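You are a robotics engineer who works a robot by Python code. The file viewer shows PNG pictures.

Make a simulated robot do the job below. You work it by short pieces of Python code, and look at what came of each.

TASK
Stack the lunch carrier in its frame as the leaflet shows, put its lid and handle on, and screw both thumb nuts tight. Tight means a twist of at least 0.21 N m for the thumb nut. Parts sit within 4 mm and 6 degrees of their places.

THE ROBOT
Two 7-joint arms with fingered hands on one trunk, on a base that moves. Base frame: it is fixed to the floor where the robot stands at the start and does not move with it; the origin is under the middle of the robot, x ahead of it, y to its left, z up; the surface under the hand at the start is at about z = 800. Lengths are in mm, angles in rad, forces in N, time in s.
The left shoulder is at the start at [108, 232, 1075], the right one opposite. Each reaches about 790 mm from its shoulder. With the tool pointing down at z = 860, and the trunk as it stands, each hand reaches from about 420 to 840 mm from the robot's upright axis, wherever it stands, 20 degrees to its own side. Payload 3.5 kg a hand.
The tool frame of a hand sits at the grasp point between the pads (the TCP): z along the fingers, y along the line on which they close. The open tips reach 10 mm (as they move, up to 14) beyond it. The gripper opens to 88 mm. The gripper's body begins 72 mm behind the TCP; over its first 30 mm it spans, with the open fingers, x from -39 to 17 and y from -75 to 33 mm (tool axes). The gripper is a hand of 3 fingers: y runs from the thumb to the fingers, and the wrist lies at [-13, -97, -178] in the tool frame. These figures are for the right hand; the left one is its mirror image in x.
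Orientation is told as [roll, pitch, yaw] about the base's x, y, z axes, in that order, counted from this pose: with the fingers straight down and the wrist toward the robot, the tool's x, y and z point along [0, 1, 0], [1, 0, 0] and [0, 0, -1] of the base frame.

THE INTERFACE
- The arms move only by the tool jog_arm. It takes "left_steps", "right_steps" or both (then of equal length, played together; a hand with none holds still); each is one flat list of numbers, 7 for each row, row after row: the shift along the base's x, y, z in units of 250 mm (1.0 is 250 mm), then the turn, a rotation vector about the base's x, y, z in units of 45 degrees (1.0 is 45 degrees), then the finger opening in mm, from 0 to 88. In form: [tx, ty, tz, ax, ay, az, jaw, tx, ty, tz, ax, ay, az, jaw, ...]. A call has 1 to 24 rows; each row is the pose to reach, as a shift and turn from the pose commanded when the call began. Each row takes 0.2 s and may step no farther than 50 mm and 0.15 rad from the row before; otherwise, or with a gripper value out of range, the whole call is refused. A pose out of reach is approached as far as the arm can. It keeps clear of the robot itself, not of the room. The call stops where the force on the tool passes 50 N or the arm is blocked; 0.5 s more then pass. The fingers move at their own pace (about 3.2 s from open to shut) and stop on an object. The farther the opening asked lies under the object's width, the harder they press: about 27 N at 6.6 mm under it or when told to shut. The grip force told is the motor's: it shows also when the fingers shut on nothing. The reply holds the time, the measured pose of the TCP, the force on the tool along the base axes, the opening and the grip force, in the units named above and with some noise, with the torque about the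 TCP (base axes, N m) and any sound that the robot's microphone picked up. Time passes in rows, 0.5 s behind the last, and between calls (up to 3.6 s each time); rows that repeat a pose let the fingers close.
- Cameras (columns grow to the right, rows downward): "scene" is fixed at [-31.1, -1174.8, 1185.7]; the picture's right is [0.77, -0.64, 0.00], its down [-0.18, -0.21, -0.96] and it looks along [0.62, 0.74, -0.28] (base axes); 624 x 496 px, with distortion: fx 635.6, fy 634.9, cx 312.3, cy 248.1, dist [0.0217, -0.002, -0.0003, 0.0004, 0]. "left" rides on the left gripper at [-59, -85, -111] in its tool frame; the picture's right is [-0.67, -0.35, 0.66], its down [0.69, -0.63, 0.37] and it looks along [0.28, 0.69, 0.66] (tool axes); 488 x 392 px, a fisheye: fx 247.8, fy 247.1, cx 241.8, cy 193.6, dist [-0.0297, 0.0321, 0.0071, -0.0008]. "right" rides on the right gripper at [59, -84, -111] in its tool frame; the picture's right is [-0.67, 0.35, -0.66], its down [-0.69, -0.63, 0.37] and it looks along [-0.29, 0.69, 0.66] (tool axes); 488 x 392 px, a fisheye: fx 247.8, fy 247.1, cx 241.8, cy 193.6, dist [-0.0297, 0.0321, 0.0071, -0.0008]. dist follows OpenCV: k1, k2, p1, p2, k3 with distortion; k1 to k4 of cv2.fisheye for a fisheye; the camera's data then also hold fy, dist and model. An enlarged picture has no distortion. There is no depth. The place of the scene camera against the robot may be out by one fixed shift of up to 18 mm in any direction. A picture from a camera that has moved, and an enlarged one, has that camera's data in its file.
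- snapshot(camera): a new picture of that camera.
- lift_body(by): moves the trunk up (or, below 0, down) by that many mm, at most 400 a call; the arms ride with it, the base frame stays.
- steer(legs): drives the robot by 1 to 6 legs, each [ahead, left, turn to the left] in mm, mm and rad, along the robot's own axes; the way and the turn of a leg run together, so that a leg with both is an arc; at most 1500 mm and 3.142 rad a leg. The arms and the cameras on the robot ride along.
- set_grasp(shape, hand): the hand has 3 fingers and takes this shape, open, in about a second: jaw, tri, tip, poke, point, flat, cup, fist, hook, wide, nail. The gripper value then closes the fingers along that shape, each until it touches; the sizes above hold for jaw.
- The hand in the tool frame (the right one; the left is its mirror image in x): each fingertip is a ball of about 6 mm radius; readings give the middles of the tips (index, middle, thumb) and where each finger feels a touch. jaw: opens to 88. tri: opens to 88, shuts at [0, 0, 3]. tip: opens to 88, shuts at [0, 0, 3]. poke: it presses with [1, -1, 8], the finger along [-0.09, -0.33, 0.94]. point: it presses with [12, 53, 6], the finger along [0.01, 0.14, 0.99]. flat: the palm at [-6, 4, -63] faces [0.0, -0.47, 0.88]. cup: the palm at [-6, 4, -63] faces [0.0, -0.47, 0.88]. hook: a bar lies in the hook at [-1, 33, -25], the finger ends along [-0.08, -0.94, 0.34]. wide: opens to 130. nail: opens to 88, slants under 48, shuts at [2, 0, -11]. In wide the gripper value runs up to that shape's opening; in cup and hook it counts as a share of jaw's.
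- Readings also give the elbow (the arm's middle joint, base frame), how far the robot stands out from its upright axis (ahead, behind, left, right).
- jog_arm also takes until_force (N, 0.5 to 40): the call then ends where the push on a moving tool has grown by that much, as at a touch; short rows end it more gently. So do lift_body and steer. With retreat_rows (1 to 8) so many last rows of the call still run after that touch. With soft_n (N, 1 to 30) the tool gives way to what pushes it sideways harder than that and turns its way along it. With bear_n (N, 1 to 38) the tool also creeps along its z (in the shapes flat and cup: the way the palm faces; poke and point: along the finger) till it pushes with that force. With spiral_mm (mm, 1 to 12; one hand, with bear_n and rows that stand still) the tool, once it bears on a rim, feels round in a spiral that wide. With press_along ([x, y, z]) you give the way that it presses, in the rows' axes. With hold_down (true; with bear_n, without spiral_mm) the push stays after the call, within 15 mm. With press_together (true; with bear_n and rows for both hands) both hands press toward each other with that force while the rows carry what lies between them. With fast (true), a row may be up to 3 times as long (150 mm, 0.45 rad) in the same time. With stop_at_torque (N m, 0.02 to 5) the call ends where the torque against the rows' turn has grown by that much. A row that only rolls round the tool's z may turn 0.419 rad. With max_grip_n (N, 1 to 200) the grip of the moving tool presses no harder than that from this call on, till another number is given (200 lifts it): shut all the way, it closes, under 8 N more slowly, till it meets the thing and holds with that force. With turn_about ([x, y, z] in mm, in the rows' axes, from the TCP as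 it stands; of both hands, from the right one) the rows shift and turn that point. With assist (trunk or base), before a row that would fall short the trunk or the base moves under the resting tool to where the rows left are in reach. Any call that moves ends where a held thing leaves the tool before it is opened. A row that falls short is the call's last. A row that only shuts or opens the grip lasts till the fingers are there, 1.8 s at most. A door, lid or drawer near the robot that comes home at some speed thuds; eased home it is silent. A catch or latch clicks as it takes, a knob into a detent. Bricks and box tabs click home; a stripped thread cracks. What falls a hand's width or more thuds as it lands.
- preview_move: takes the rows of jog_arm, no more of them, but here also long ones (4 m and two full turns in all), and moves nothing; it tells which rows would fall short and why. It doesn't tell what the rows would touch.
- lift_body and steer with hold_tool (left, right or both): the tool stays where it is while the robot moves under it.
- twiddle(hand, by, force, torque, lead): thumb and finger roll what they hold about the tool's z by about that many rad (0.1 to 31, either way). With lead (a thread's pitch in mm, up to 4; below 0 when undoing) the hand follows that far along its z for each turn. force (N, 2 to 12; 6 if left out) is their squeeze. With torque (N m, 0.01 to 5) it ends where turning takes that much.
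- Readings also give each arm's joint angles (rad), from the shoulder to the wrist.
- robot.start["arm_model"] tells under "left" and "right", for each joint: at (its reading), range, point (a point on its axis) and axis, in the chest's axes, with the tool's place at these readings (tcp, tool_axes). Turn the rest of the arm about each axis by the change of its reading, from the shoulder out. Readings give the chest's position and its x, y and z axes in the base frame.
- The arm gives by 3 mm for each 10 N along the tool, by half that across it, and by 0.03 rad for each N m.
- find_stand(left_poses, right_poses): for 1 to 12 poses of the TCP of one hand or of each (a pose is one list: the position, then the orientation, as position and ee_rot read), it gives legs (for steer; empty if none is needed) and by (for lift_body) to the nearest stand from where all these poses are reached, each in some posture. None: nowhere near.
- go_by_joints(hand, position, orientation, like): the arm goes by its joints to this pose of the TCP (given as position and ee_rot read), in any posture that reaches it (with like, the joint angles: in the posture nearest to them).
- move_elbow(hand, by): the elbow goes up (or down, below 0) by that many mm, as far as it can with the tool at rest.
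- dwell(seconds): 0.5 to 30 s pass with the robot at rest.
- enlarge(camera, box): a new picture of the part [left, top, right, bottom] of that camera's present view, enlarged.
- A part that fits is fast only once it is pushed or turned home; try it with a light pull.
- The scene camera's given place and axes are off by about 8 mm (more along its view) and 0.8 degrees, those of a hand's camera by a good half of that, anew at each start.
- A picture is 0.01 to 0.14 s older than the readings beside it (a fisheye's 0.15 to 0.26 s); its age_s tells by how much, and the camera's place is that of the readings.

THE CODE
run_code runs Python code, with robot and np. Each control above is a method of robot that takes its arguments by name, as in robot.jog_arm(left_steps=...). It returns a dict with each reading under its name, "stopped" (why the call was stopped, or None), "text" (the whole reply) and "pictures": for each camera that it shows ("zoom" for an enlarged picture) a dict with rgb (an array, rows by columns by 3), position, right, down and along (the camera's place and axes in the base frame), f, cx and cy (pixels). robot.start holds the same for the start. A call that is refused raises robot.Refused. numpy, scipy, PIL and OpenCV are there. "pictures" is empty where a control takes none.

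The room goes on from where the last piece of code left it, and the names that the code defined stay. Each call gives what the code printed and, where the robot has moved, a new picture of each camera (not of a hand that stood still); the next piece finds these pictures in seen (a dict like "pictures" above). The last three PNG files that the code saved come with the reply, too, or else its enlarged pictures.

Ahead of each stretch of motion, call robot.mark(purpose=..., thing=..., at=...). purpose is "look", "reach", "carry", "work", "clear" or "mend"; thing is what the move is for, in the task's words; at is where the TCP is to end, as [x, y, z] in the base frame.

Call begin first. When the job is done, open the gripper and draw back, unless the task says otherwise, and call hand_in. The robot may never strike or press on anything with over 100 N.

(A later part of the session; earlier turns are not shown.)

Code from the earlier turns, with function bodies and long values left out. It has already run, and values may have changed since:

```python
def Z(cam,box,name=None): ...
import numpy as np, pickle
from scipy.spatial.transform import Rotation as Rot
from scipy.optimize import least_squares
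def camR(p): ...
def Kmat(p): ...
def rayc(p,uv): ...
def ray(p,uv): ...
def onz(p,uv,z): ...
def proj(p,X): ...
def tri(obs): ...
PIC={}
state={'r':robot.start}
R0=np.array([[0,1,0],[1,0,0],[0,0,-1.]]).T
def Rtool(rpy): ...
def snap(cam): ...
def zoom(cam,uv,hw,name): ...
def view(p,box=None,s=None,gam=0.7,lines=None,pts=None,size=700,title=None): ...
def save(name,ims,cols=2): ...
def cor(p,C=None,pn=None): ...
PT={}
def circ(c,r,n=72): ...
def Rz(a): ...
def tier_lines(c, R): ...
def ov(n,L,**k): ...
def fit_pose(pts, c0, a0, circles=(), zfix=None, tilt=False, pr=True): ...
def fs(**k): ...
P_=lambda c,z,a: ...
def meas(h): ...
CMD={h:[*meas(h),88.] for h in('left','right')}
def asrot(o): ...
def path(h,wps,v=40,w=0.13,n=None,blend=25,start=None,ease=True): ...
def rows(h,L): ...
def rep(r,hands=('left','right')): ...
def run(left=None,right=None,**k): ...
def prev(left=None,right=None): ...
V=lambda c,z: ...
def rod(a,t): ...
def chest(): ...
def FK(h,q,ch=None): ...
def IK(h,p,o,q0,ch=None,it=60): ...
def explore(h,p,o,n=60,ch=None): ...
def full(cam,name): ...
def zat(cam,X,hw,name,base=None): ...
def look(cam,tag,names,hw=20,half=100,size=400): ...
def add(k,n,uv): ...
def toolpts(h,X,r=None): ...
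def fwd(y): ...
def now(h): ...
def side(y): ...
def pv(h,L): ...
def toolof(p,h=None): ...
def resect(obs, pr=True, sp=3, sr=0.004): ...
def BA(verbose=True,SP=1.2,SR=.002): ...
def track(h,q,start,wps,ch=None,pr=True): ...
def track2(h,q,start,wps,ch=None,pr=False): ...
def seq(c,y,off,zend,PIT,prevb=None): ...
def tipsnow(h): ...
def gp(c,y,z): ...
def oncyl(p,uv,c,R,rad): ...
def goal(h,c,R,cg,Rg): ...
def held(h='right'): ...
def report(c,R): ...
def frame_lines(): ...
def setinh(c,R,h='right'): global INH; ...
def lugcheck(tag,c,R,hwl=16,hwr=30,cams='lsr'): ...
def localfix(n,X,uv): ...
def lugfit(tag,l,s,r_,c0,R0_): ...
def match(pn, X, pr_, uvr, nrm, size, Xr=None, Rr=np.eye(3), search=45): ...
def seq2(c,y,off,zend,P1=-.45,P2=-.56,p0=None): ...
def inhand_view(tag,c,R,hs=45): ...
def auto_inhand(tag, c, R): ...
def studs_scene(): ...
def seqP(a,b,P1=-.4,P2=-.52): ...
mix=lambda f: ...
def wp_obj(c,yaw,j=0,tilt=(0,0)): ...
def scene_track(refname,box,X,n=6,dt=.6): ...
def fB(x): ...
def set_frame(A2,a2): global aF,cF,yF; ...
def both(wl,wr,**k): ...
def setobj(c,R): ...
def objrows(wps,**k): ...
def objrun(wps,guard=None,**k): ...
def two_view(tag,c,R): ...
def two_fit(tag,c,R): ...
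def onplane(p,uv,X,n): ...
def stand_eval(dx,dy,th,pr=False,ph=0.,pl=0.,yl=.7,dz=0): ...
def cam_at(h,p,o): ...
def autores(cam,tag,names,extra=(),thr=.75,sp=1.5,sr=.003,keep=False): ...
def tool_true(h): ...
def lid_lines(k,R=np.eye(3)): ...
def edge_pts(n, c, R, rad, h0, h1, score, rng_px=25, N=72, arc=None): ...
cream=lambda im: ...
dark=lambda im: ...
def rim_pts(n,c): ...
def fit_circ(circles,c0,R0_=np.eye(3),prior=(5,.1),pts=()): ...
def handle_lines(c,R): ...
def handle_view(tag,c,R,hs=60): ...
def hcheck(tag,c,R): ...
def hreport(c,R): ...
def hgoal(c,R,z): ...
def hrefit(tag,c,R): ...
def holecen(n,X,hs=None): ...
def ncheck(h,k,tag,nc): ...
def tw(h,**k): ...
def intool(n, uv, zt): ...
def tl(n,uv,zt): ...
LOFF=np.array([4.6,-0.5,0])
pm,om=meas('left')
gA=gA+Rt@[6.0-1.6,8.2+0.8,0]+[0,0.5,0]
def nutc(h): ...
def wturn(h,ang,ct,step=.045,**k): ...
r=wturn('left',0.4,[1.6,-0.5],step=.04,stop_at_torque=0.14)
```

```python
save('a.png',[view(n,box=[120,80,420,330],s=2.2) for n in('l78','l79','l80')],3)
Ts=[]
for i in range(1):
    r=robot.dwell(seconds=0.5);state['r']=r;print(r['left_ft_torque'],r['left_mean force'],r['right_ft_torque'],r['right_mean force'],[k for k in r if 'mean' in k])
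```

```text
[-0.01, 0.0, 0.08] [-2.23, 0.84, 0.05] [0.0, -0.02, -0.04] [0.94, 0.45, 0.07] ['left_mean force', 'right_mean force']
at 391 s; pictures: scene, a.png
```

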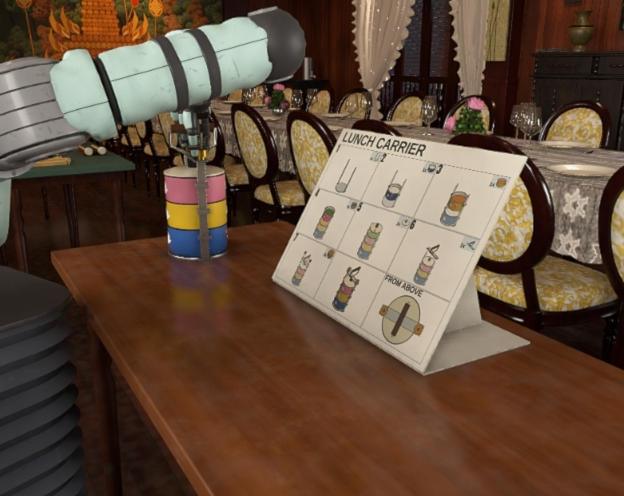

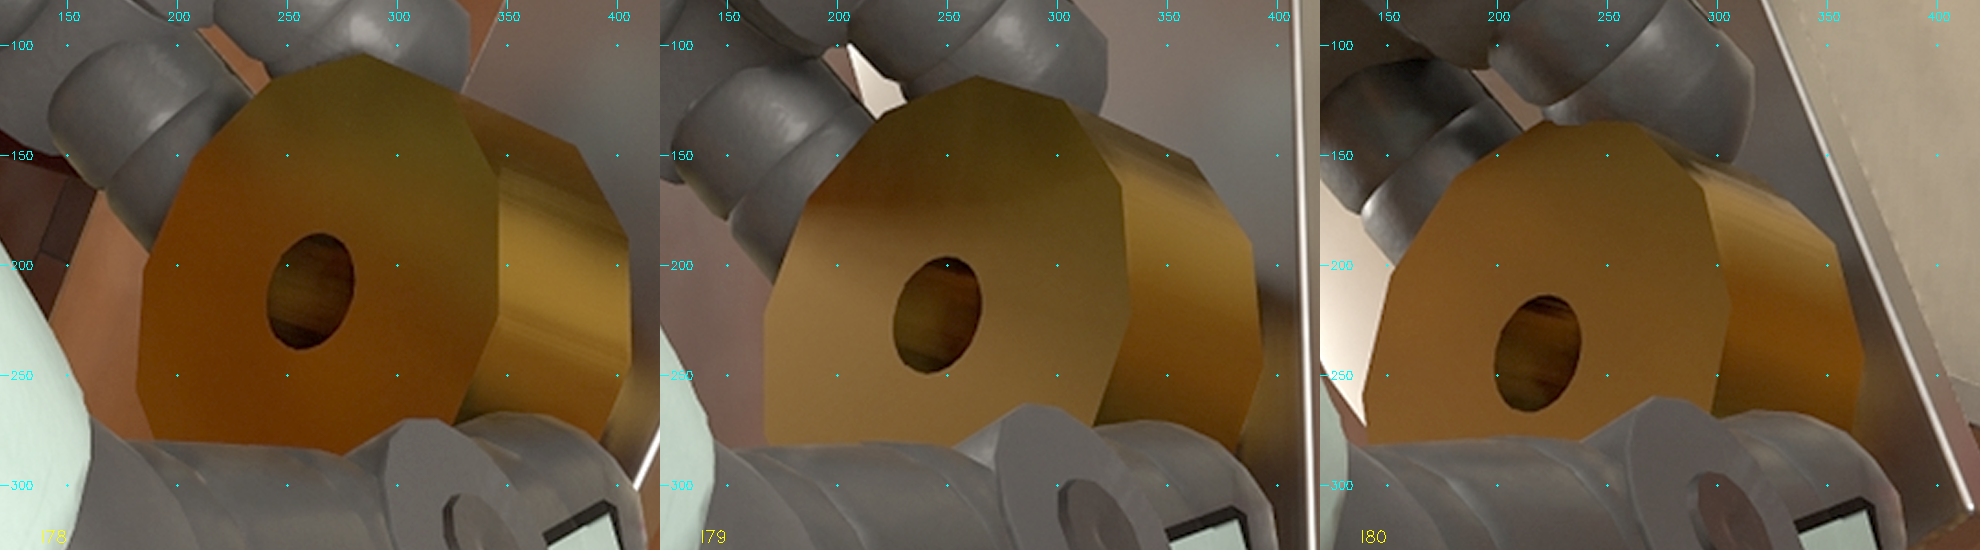

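```python
def nutang(n,hole,U,z=-5.5):
    c=tl(n,hole,z);W=np.array([tl(n,u,z) for u in U])-c;a=np.arctan2(W[:,1],W[:,0]);a0=np.angle(np.exp(12j*a).mean())/12
    off=LOFF if PIC[n]['cam']=='left' else np.array([-.5,-3.9,0])
    print(n,'centre',(c-off)[:2],'r',np.hypot(W[:,0],W[:,1]).mean().round(2),'corner angle in tool (cw+) deg %.1f'%np.degrees(a0),'world (cw+) mod30 %.1f'%((np.degrees(a0-PIC[n]['rpy'][2]))%30));return a0
nutang('l78',[260.5,212],[(181,256),(185,203),(208,151),(245,114),(285,104),(324,119),(346,164),(346,222)])
nutang('l79',[245.5,222.5],[(167,224),(186,171),(221,131),(262,114),(302,124.5),(329,165),(333,222)])
nutang('l80',[218.3,240],[(139,259),(153,203),(181,159),(223,134),(265,135),(294,165),(306,220)])
```

```text
l78 centre [ 1.18 -0.42] r 13.49 corner angle in tool (cw+) deg 14.6 world (cw+) mod30 0.8
l79 centre [ 1.46 -0.24] r 13.46 corner angle in tool (cw+) deg 8.6 world (cw+) mod30 0.6
l80 centre [ 4.14 -0.77] r 13.43 corner angle in tool (cw+) deg -1.0 world (cw+) mod30 13.9
at 391 s; pictures: none, as the robot has not moved
```

```python
robot.mark(purpose='work',thing='thumb nut',at=CMD['right'][0].tolist())
r=run(right=[tuple(CMD['right'])]*3,max_grip_n=200);print(r['right_fingertips'],nutc('right'))
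zat('right',V(PT['B'],1019),45,'r81')
if r['right_grasp_force']>20:
    r=wturn('right',0.8,[-3.5,-0.8],step=.06,stop_at_torque=0.28)
zat('right',V(PT['B'],1019),45,'r82');zat('scene',(PT['A']+PT['B'])/2,28,'s82')
save('a.png',[view(n,size=640) for n in('r81','r82','s82')],4)
```

```text
t 392.4 stopped: None
  right [601.1, -110.2, 1013.7] [0.003, -0.001, 0.795] F [-2.4, 3.3, 0.1] T [0.02, -0.01, 0.03] gap 17.2 grip 27.0 elbow [500.4, -474.7, 1201.0] cmd [ 603.36 -111.6  1016.2 ]
   left_mean force : [0.35, 0.44, -0.01]
   left_touch : [[-4.1, 7.6, 2.1], [8.2, 13.9, 4.1], [2.0, -12.0, 2.3]]
   right_mean force : [-0.92, 0.99, -0.05]
   right_touch : [[2.0, 11.0, 2.8], [-8.5, 12.6, 2.8], [-0.4, -13.4, 1.8]]
   right joints allow a turn about the tool's z of : [1.92, -1.745]
[[3.7, 11.9, 3.9], [-8.9, 15.3, 2.8], [1.6, -17.7, 2.7]] [-4.57 -0.44]
t 396.0 stopped: stopped in row 12 (left hand): the held thing left the tool; the commanded pose is now the measured one
  right [608.1, -110.8, 1014.9] [0.001, -0.005, 0.122] F [2.9, -0.4, -1.0] T [0.06, 0.0, -0.01] gap 0.2 grip 26.7 elbow [489.0, -419.8, 1247.2] cmd [ 608.1 -110.8 1014.9]
   right_touch : [None, [-6.1, -1.8, -1.5], None]
   right joints allow a turn about the tool's z of : [1.222, -2.443]
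   stopped in row 12 (left hand) : the held thing left the tool; the commanded pose is now the measured one
left F [0.2, -0.3, 0.5] T [0.01, -0.01, -0.02] grip 26.6 [[-5.1, 3.6, 3.6], [8.6, 3.3, 2.4], [-0.3, -2.4, 1.9]]
right F [2.9, -0.4, -1.0] T [0.06, 0.0, -0.01] grip 26.7 [[5.9, 6.9, 3.6], [-8.9, -1.1, 0.3], [1.8, 3.3, -2.0]]
at 396 s; pictures: scene, right, left, a.png
```

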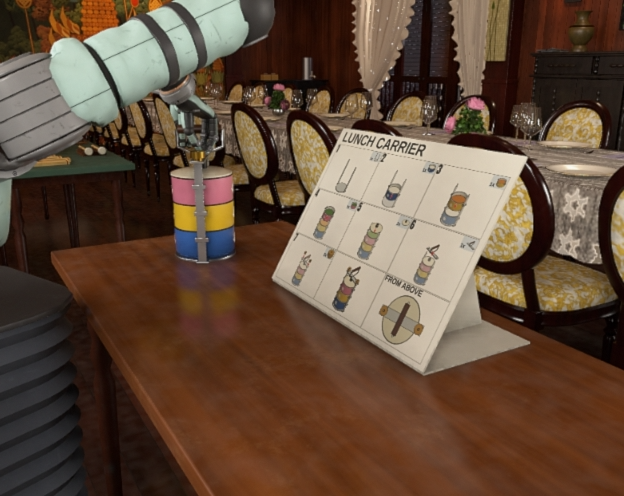

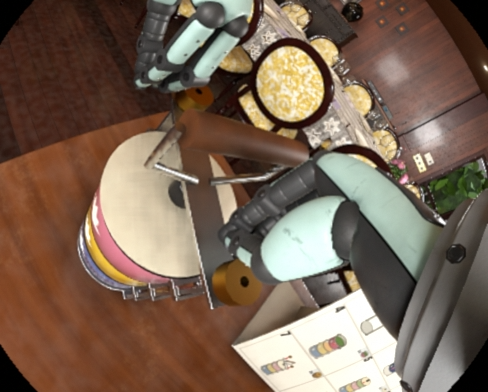

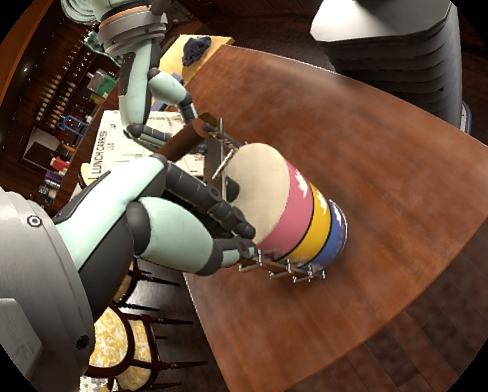

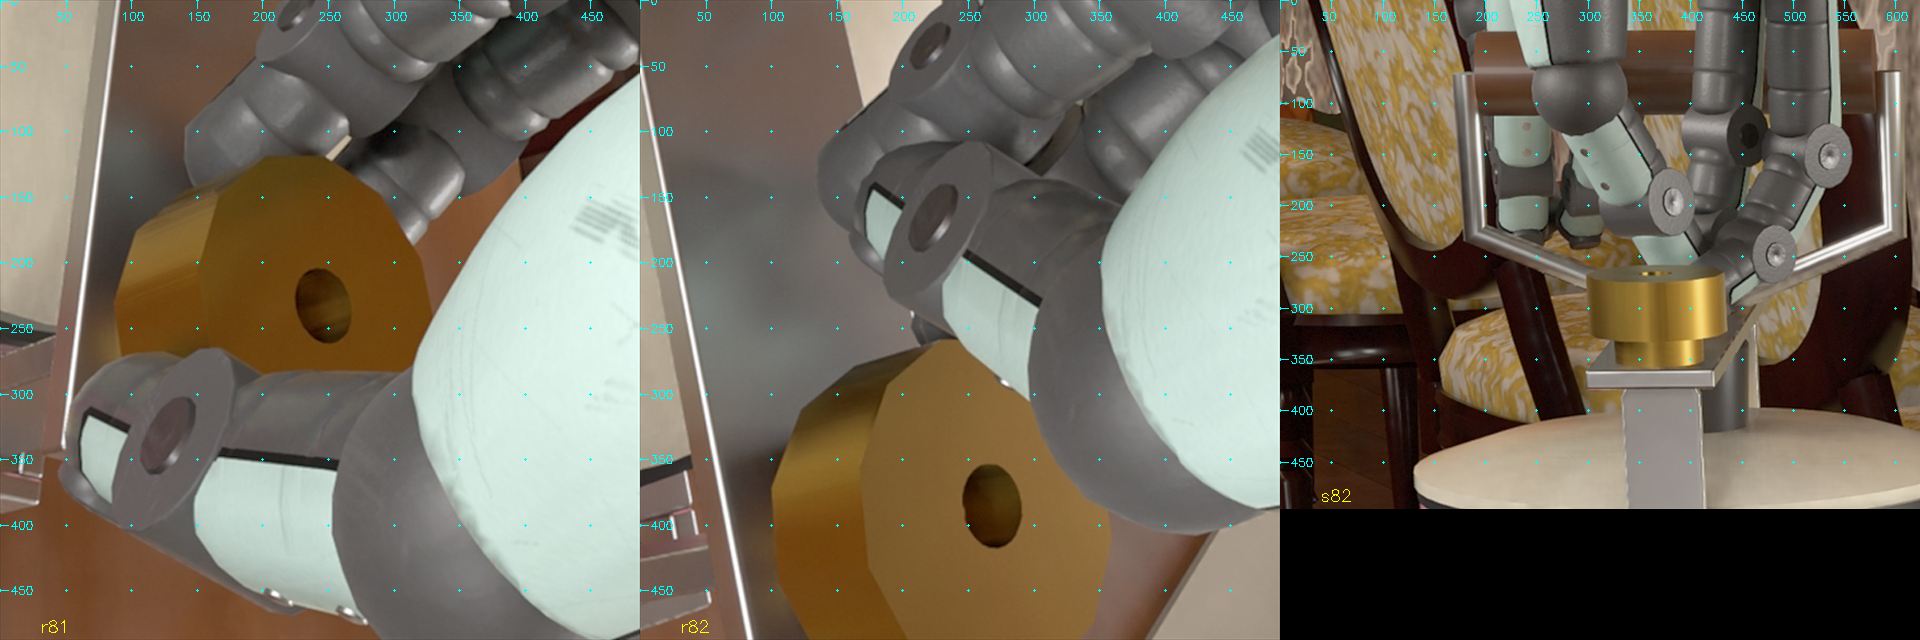

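```python
r=robot.dwell(seconds=0.5);rep(r)
zat('scene',[635,-70,925],80,'s83w');zat('scene',[635,-70,1015],28,'s83');zat('right',[635,-70,1000],130,'r83w');zat('left',[635,-70,1000],130,'l83w')
save('a.png',[view('s83w',size=900),view('s83',size=900)],2);save('b.png',[view('r83w',size=950),view('l83w',size=950)],2)
```

```text
t 396.5 stopped: None
  left [644.9, 15.7, 1015.5] [-0.006, -0.005, -1.834] F [-0.9, 0.5, -0.1] T [0.01, 0.02, 0.02] gap 0.1 grip 3.0 elbow [400.1, 136.0, 1130.2] cmd [ 643.72   13.22 1016.5 ]
  right [607.6, -110.5, 1015.2] [0.001, -0.005, 0.123] F [0.8, 0.2, 1.3] T [0.0, 0.0, 0.03] gap 0.2 grip 2.7 elbow [489.0, -419.8, 1247.2] cmd [ 608.1 -110.8 1014.9]
   left_mean force : [0.01, 0.02, 0.01]
   right_mean force : [2.53, -0.16, -0.36]
   right_touch : [None, [-6.7, -2.0, 0.1], None]
at 397 s; pictures: scene, a.png, b.png
```

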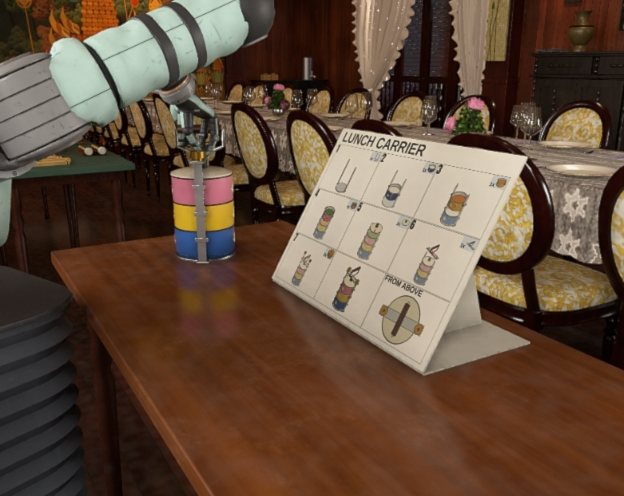

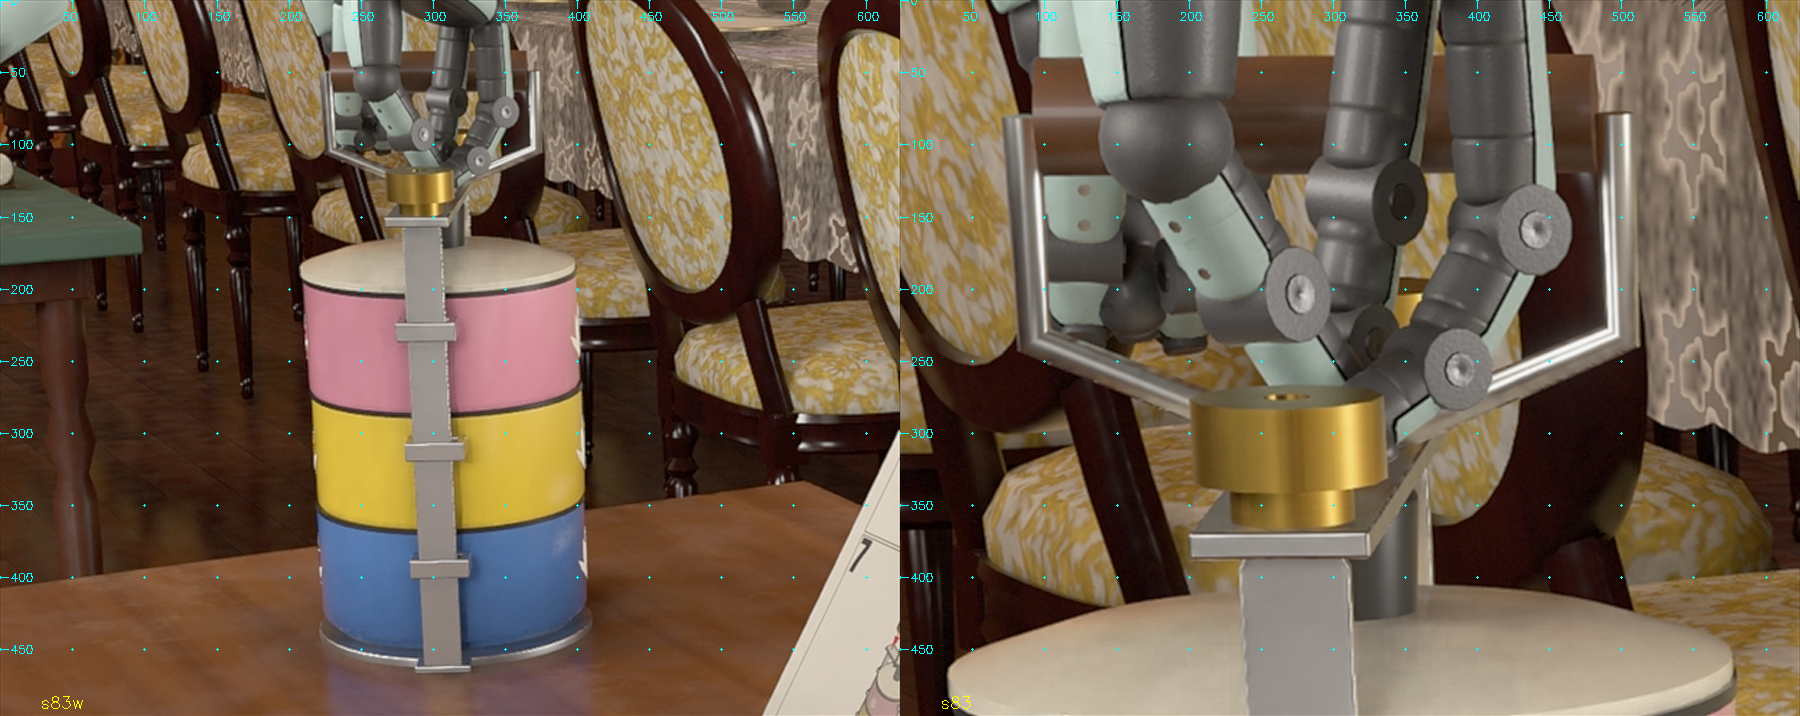

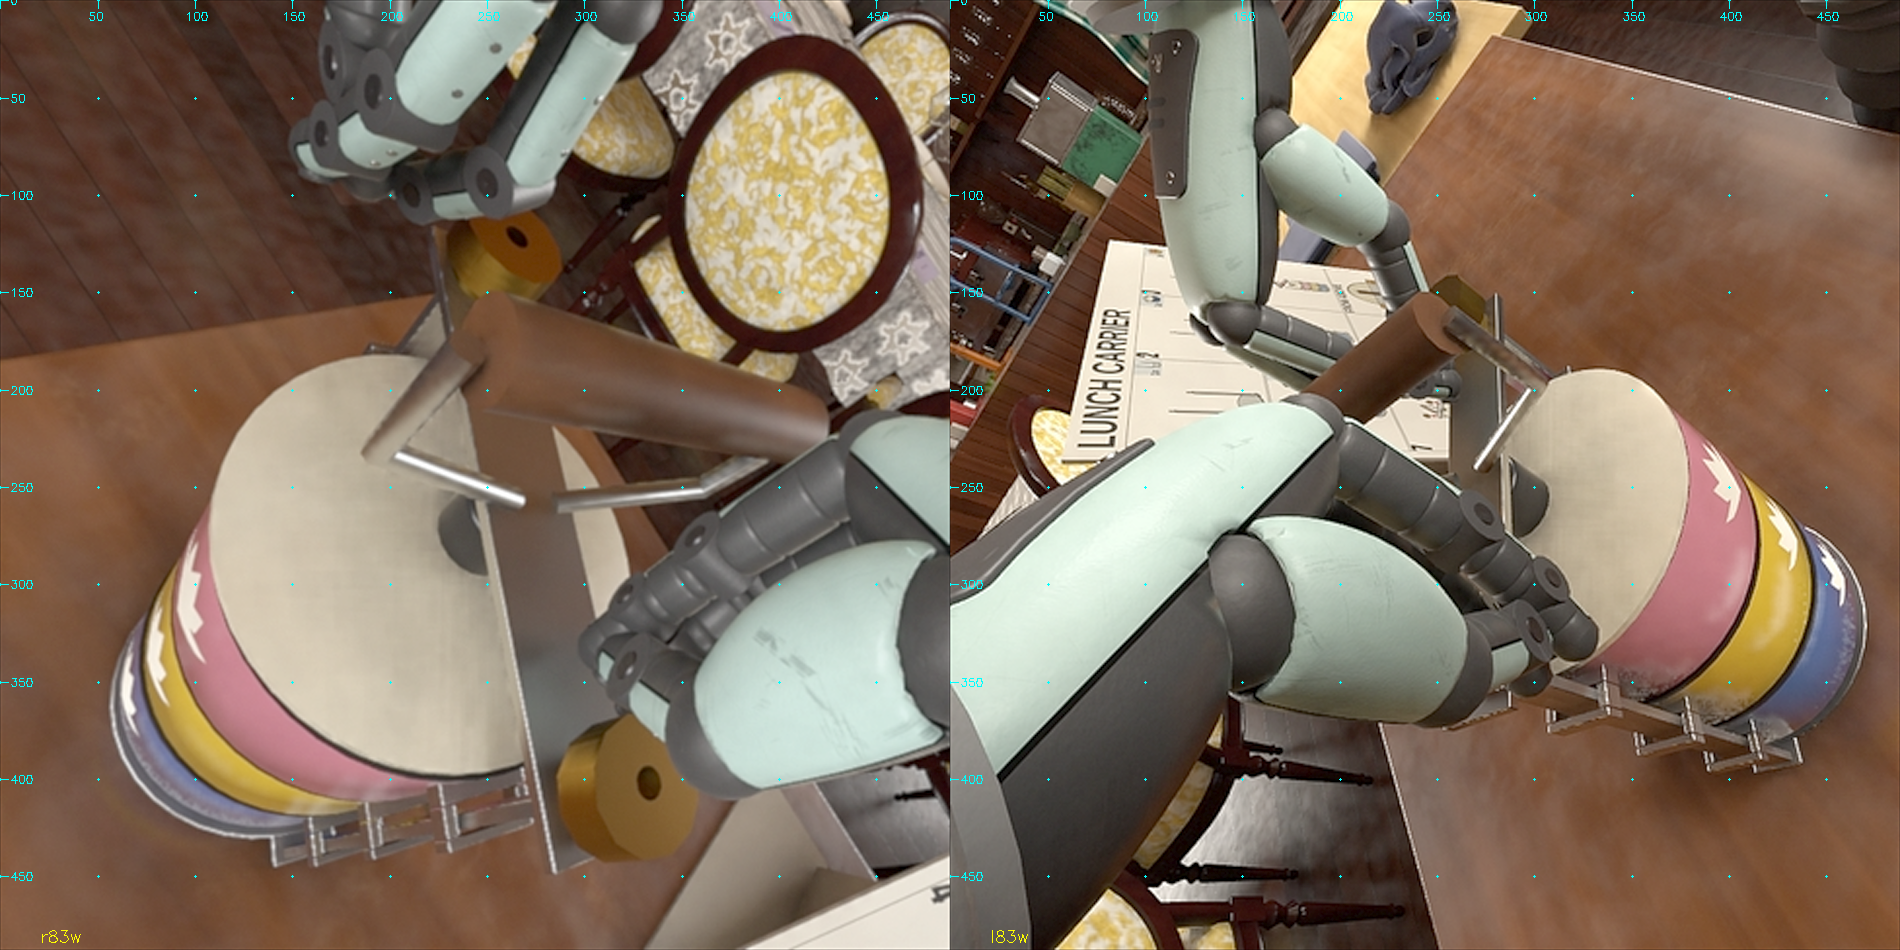

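```python
zat('right',[600,-128,1019],40,'r83B');zat('right',[680,-16,1019],24,'r83A')
pr_=cor('r83w');ps=cor('s83')
B,e=tri([(pr_,[332.5,402]),(ps,[268,275])]);print('B',B,e,onz(pr_,[332.5,402],1019.2))
A=np.ravel(onz(pr_,[265,121],1019.2));print('A',A,np.linalg.norm(A-B),np.degrees(np.arctan2(*(A-B)[1::-1])))
c_=(A+B)/2;a_=np.arctan2(*(A-B)[1::-1]);print(c_)
print([k for k in PT]);
for k in('A0','B0'): 
    if k in PT: print(k,PT[k])
save('a.png',[view('r83B',size=600,pts=proj(cor('r83B'),B)),view('r83A',size=600,pts=proj(cor('r83A'),A)),view('s83',size=700,pts=proj(ps,[A,B,V(c_,1053),A-14*side(a_)]))],3)
```

```text
B [ 590.69 -126.01 1018.55] [0.72 0.72] [ 589.45 -125.09 1019.2 ]
A [ 671.2   -15.73 1019.2 ] 136.53610836091065 53.86586583298618
[ 630.95  -70.87 1018.88]
['A', 'B', 'n1', 'n2', 'knob', 'Lbl', 'Ltl', 'Lbr', 'Li1', 'Li2', 'H1', 'tB1', 'tB2', 'Y1a', 'Y2a', 'H2', 'B2a', 'B2b', 'n2old']
at 397 s; pictures: none, as the robot has not moved
```

```python
ROFF=np.array([-.5,-3.9,0])
pR=np.array([607.8,-110.6,1015.0]);oR=meas('right')[1];pL=np.array([644.8,15.9,1016.0]);oL=CMD['left'][1]
nt=tl('r83w',[332.5,402],-5.0)-ROFF;Bm=pR+oR.as_matrix()@R0@nt;print(nt,Bm)
PT['A']=V(A,1013.1);PT['B']=np.array([590.2,-125.6,1012.8])
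yL,yR=a_-np.pi/2,a_
gL=V(A,1016.3)-1.0*side(yL)+0.6*fwd(yL);gR=V((Bm+PT['B'])/2,1015.0)+2.0*side(yR)+0.8*fwd(yR);print(gL,gR)
CMD['left']=[pL,oL,0.];CMD['right']=[pR,oR,0.]
wL=[(pL+[3,-3,20],-1.75,10),(gL+[0,0,20],yL,44),(gL,yL,44)]
wR=[(pR+[0,0,21],.125,0),(gR+[0,0,21],yR,44),(gR,yR,44)]
print(pv('left',wL),pv('right',wR))
def cat(h,wps,ns):
    L=[];st=CMD[h]
    for w,n in zip(wps,ns): L+=path(h,[w],n=n,start=st);st=L[-1]
    return L
LL=cat('left',wL,(3,11,4));LR=cat('right',wR,(3,11,4))
LL=[(p,o,j if i<3 else 44.) for i,(p,o,j) in enumerate(LL)];LR=[(p,o,j if i<4 else 44.) for i,(p,o,j) in enumerate(LR)]
robot.mark(purpose='mend',thing='lunch carrier',at=gR.tolist())
r=run(left=LL,right=LR);print(r['left_fingertips'],r['right_fingertips'])
r=robot.dwell(seconds=0.5);state['r']=r
def both(tag):
    zat('left',V(PT['A'],1019.2),45,'l'+tag);zat('right',V(PT['B'],1019.2),45,'r'+tag);zat('scene',V((PT['A']+PT['B'])/2,1018),28,'s'+tag)
    save('a.png',[view('l'+tag,box=[90,50,420,380],s=2),view('r'+tag,box=[70,50,400,380],s=2),view('s'+tag,size=660)],3)
both('84')
```

```text
[-13.95 -18.74  -5.  ] [ 590.89 -126.75 1019.89]
[ 671.1  -16.9 1016.3] [ 589.4  -124.35 1015.  ]
every row is in reach every row is in reach
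t 400.5 stopped: None
  left [669.2, -19.6, 1015.6] [-0.002, -0.004, -0.634] F [1.5, -0.3, -0.4] T [0.01, -0.02, -0.02] gap 43.3 grip 0.0 elbow [365.0, 206.2, 1120.3] cmd [ 671.1  -16.9 1016.3]
  right [587.5, -125.6, 1014.3] [-0.002, -0.001, 0.942] F [-0.5, 0.5, 0.0] T [-0.01, -0.01, -0.01] gap 43.8 grip 0.1 elbow [494.5, -496.6, 1191.8] cmd [ 589.4  -124.35 1015.  ]
   left joints allow a turn about the tool's z of : [1.047, -2.269]
   right joints allow a turn about the tool's z of : [1.92, -1.571]
[[-4.2, 27.8, 2.8], [9.2, 27.2, 2.7], [1.4, -29.0, 2.4]] [[5.4, 26.6, 4.1], [-9.1, 27.7, 4.0], [0.2, -29.3, 3.1]]
at 401 s; pictures: scene, right, left, a.png
```

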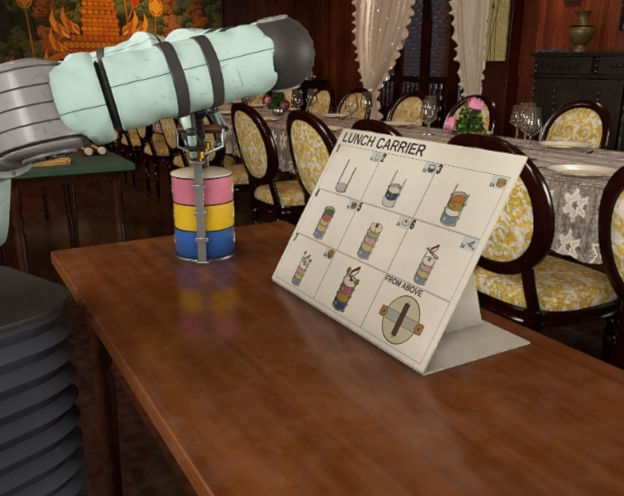

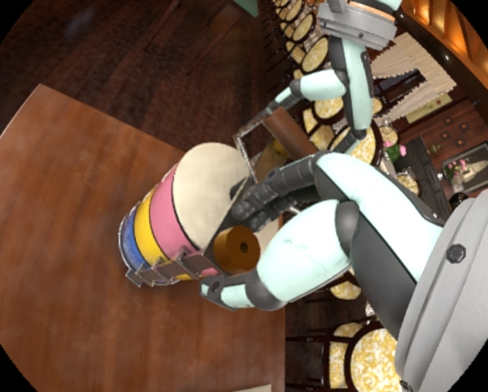

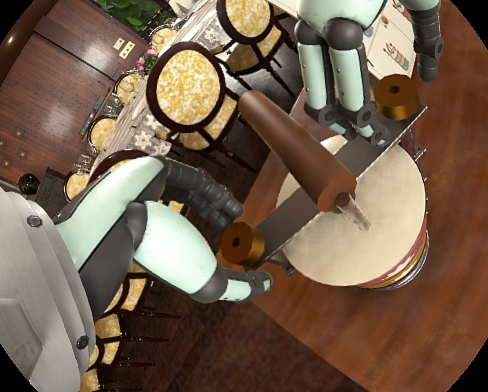

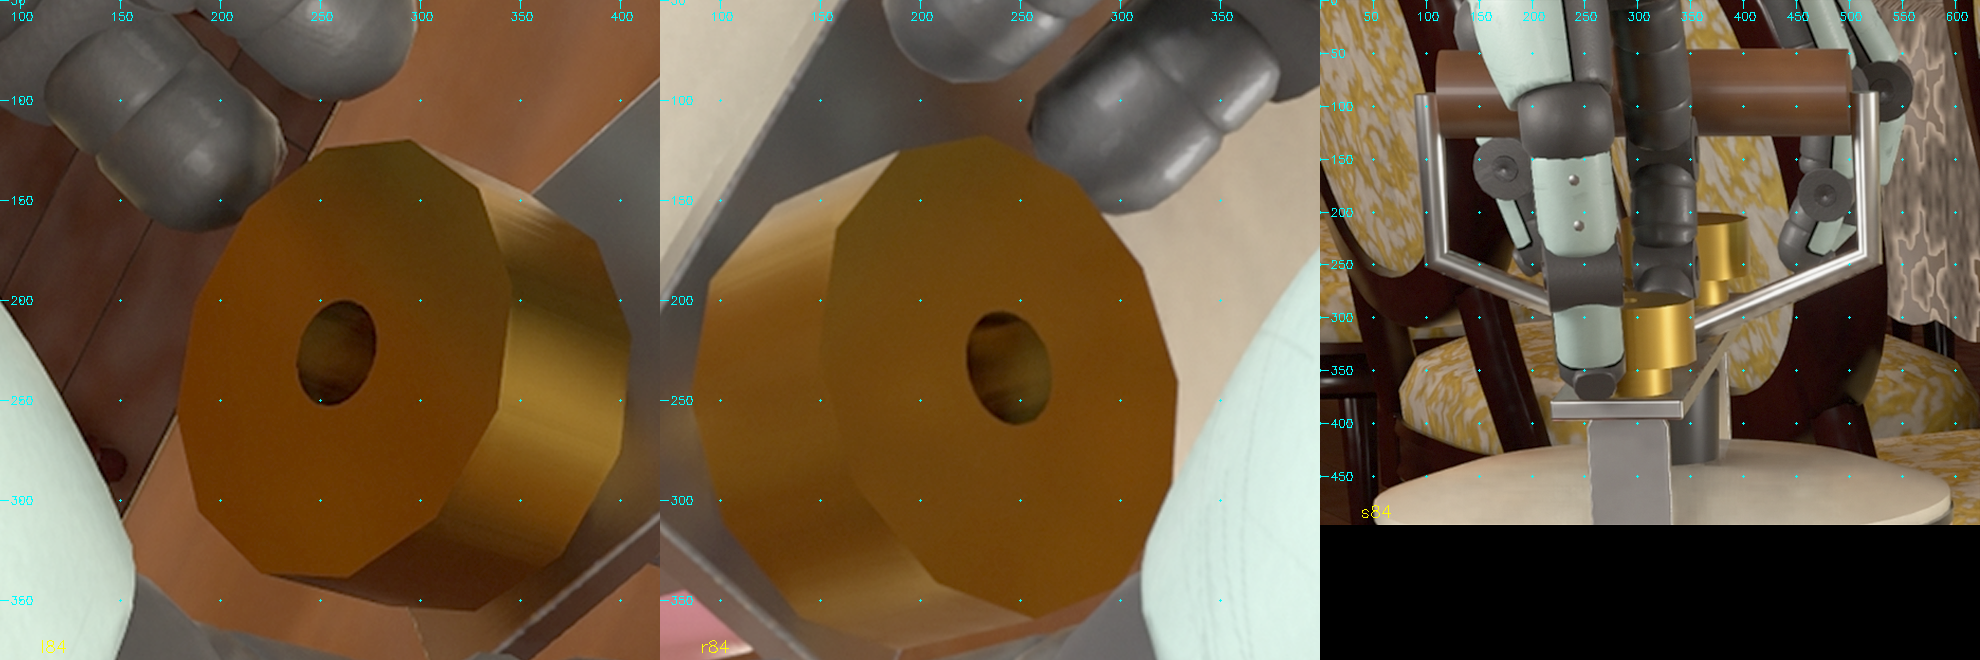

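```python
nutang('l84',[258,226],[(179,256),(188,202),(215,153),(254,124),(295,120),(329,144),(346,192),(339,253),(309,308),(265,338),(220,336),(188,305)])
nutang('r84',[244.5,233.5],[(151,227),(168,291),(209,341),(258,359),(302,340),(326,295),(329,240),(311,184),(277,139),(233,117),(189,125),(158,164)])
print(tl('r62n',[215.5,222],-5.5)-ROFF,tl('r81',[246,233],-5.5)-ROFF)
print(state['r']['left_position'],state['r']['right_position'])
```

```text
l84 centre [0.52 0.12] r 13.3 corner angle in tool (cw+) deg -7.1 world (cw+) mod30 29.2
r84 centre [-4.23 -0.28] r 13.95 corner angle in tool (cw+) deg -5.1 world (cw+) mod30 0.9
[-2.6  -1.58 -5.5 ] [-5.27 -1.24 -5.5 ]
[669.2, -19.5, 1015.7] [587.4, -125.6, 1014.3]
at 401 s; pictures: none, as the robot has not moved
```

```python
oL=CMD['left'][1];oR=CMD['right'][1];gR=gR-2.2*side(yR)
r=run(left=[(gL,oL,38.),(gL,oL,34.),(gL,oL,0.)],right=[(gR,oR,38.),(gR,oR,34.),(gR,oR,0.)],max_grip_n=9)
if min(r['left_grasp_force'],r['right_grasp_force'])<7:
    r=robot.dwell(seconds=0.6);rep(r)
print(r['left_fingertips'],r['right_fingertips'],nutc('left'),nutc('right'))
both('85')
c0=V(c_,0);c1=np.array([617,-50,0.]);ang=0.48
def rig(h,f):
    p,o,j=CMD[h];D=Rot.from_rotvec([0,0,ang*f]);return (c0+(c1-c0)*f+D.apply(p-c0),D*o,j)
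print(pv('left',[rig('left',1)]),pv('right',[rig('right',1)]),rig('left',1)[0],rig('right',1)[0])
```

```text
t 403.9 stopped: None
  left [668.7, -19.5, 1015.5] [-0.002, -0.004, -0.634] F [2.0, -0.9, -0.3] T [-0.01, -0.01, 0.01] gap 22.7 grip 8.4 elbow [364.8, 207.1, 1122.4] cmd [ 671.1  -16.9 1016.3]
  right [589.1, -127.1, 1014.9] [-0.002, -0.001, 0.942] F [-0.3, 1.0, 0.8] T [0.01, -0.02, 0.03] gap 20.1 grip 6.2 elbow [497.8, -498.5, 1194.8] cmd [ 591.18 -125.65 1015.  ]
   left_mean force : [0.5, -0.88, 0.0]
   left_touch : [[-2.5, 14.4, 4.4], [7.9, 14.2, 3.6], [0.2, -11.9, 1.8]]
   right_mean force : [-0.04, 0.35, 0.39]
   right_touch : [[2.8, 12.9, 4.2], [-6.8, 13.3, 3.4], [-1.0, -13.7, 2.9]]
   left joints allow a turn about the tool's z of : [1.047, -2.269]
   right joints allow a turn about the tool's z of : [1.92, -1.571]
t 404.5 stopped: None
  left [668.7, -19.5, 1015.6] [-0.002, -0.004, -0.634] F [1.4, -1.8, -0.2] T [-0.03, -0.05, -0.01] gap 21.4 grip 9.4 elbow [364.8, 207.1, 1122.4] cmd [ 671.1  -16.9 1016.3]
  right [589.1, -127.1, 1014.9] [-0.002, -0.001, 0.942] F [-0.6, 0.7, -0.4] T [0.05, 0.02, 0.02] gap 20.1 grip 6.3 elbow [497.8, -498.5, 1194.8] cmd [ 591.18 -125.65 1015.  ]
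   left_mean force : [0.93, -1.82, 0.07]
   left_touch : [[-3.2, 14.4, 3.5], [7.6, 13.9, 3.2], [-0.4, -11.2, 2.2]]
   right_mean force : [-0.24, 0.5, 0.44]
   right_touch : [[3.3, 13.3, 4.3], [-7.4, 13.0, 2.3], [-1.1, -13.3, 3.2]]
[[-4.4, 17.4, 4.2], [8.7, 17.5, 2.1], [-0.7, -17.1, 1.6]] [[4.7, 17.2, 5.0], [-10.0, 16.9, 3.1], [-0.6, -17.5, 3.1]] [1.59 2.02] [-1.67  0.64]
every row is in reach every row is in reach [ 627.69   16.42 1016.3 ] [ 607.02 -116.95 1015.  ]
at 404 s; pictures: scene, right, left, a.png
```

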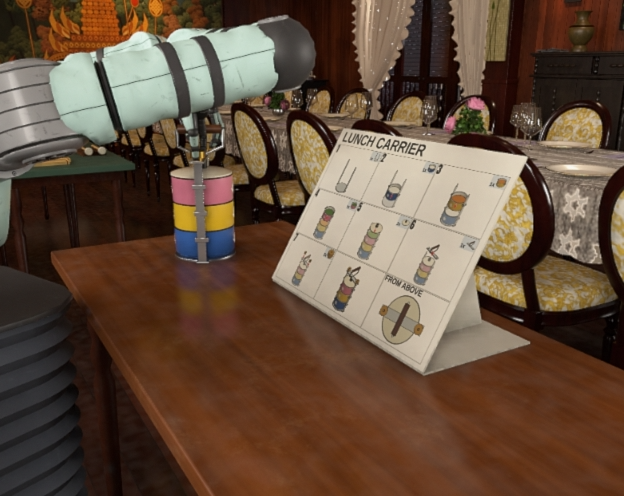

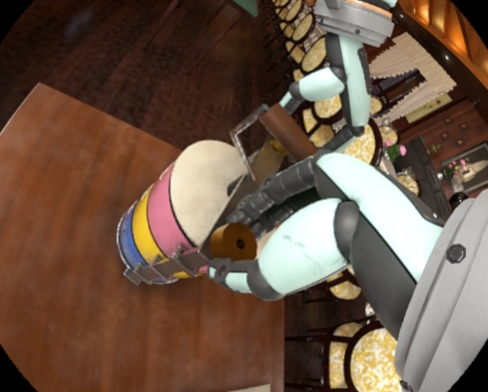

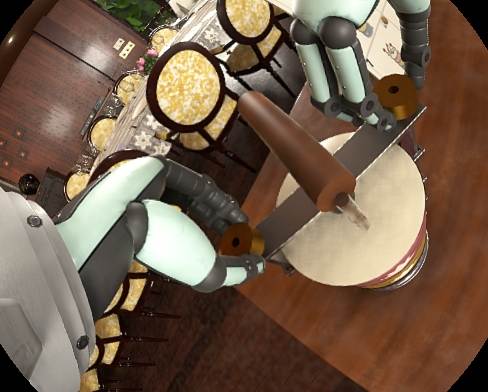

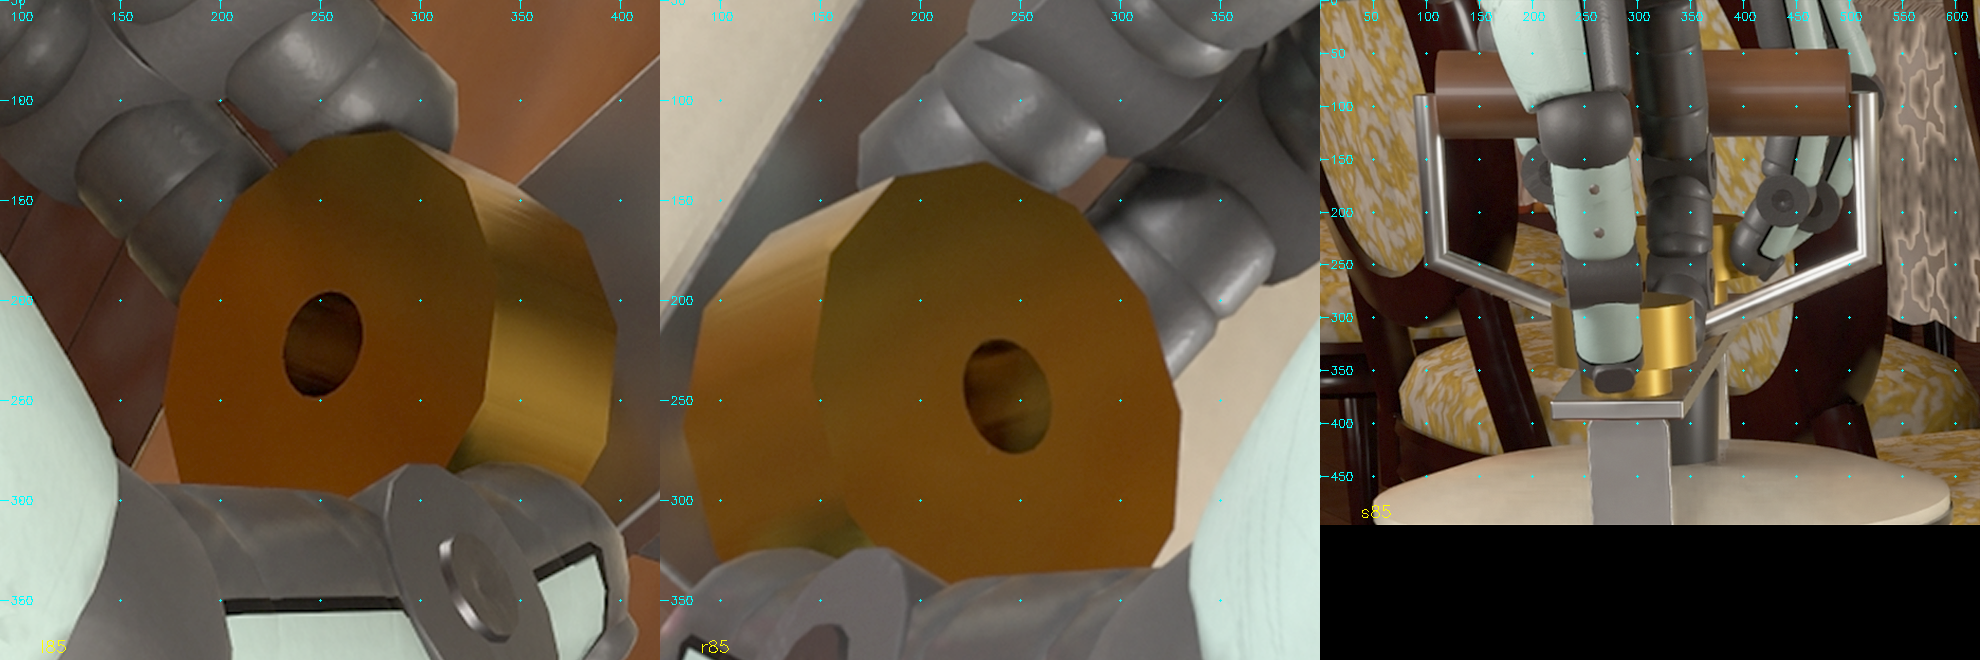

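```python
fs=(1-np.cos(np.linspace(0,np.pi,13)[1:]))/2
robot.mark(purpose='mend',thing='lunch carrier',at=rig('right',1)[0].tolist())
r=run(left=[rig('left',f) for f in fs],right=[rig('right',f) for f in fs])
D=Rot.from_rotvec([0,0,ang])
for k in 'AB': PT[k]=c1+D.apply(PT[k]-c0)
print(r['left_fingertips'],r['right_fingertips'],nutc('left'),nutc('right'))
both('86');zat('scene',V(c1,925),80,'s86w');save('b.png',view('s86w',size=700))
```

```text
t 407.6 stopped: None
  left [627.1, 15.8, 1017.3] [-0.002, -0.003, -0.154] F [2.8, -1.7, 0.0] T [0.0, -0.04, 0.0] gap 21.0 grip 9.3 elbow [333.9, 248.5, 1151.7] cmd [ 627.69   16.42 1016.3 ]
  right [605.7, -116.5, 1013.1] [0.003, 0.001, 1.413] F [0.4, 0.9, -0.1] T [-0.03, -0.02, -0.02] gap 21.6 grip 6.9 elbow [504.7, -482.6, 1158.4] cmd [ 607.02 -116.95 1015.  ]
   left_touch : [[-2.2, 14.8, 4.3], [7.9, 14.1, 3.6], [0.5, -12.2, 2.2]]
   right_touch : [[4.5, 13.5, 2.4], [-7.1, 13.0, 3.0], [-0.4, -13.7, 2.9]]
   left joints allow a turn about the tool's z of : [1.92, -1.92]
   right joints allow a turn about the tool's z of : [2.443, -1.222]
[[-6.1, 17.0, 4.3], [10.2, 17.8, 3.5], [-0.8, -15.1, 1.9]] [[5.2, 16.9, 2.7], [-8.5, 17.0, 3.2], [-0.6, -17.5, 3.1]] [1.89 1.79] [-0.8   0.68]
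at 408 s; pictures: scene, right, left, a.png, b.png
```

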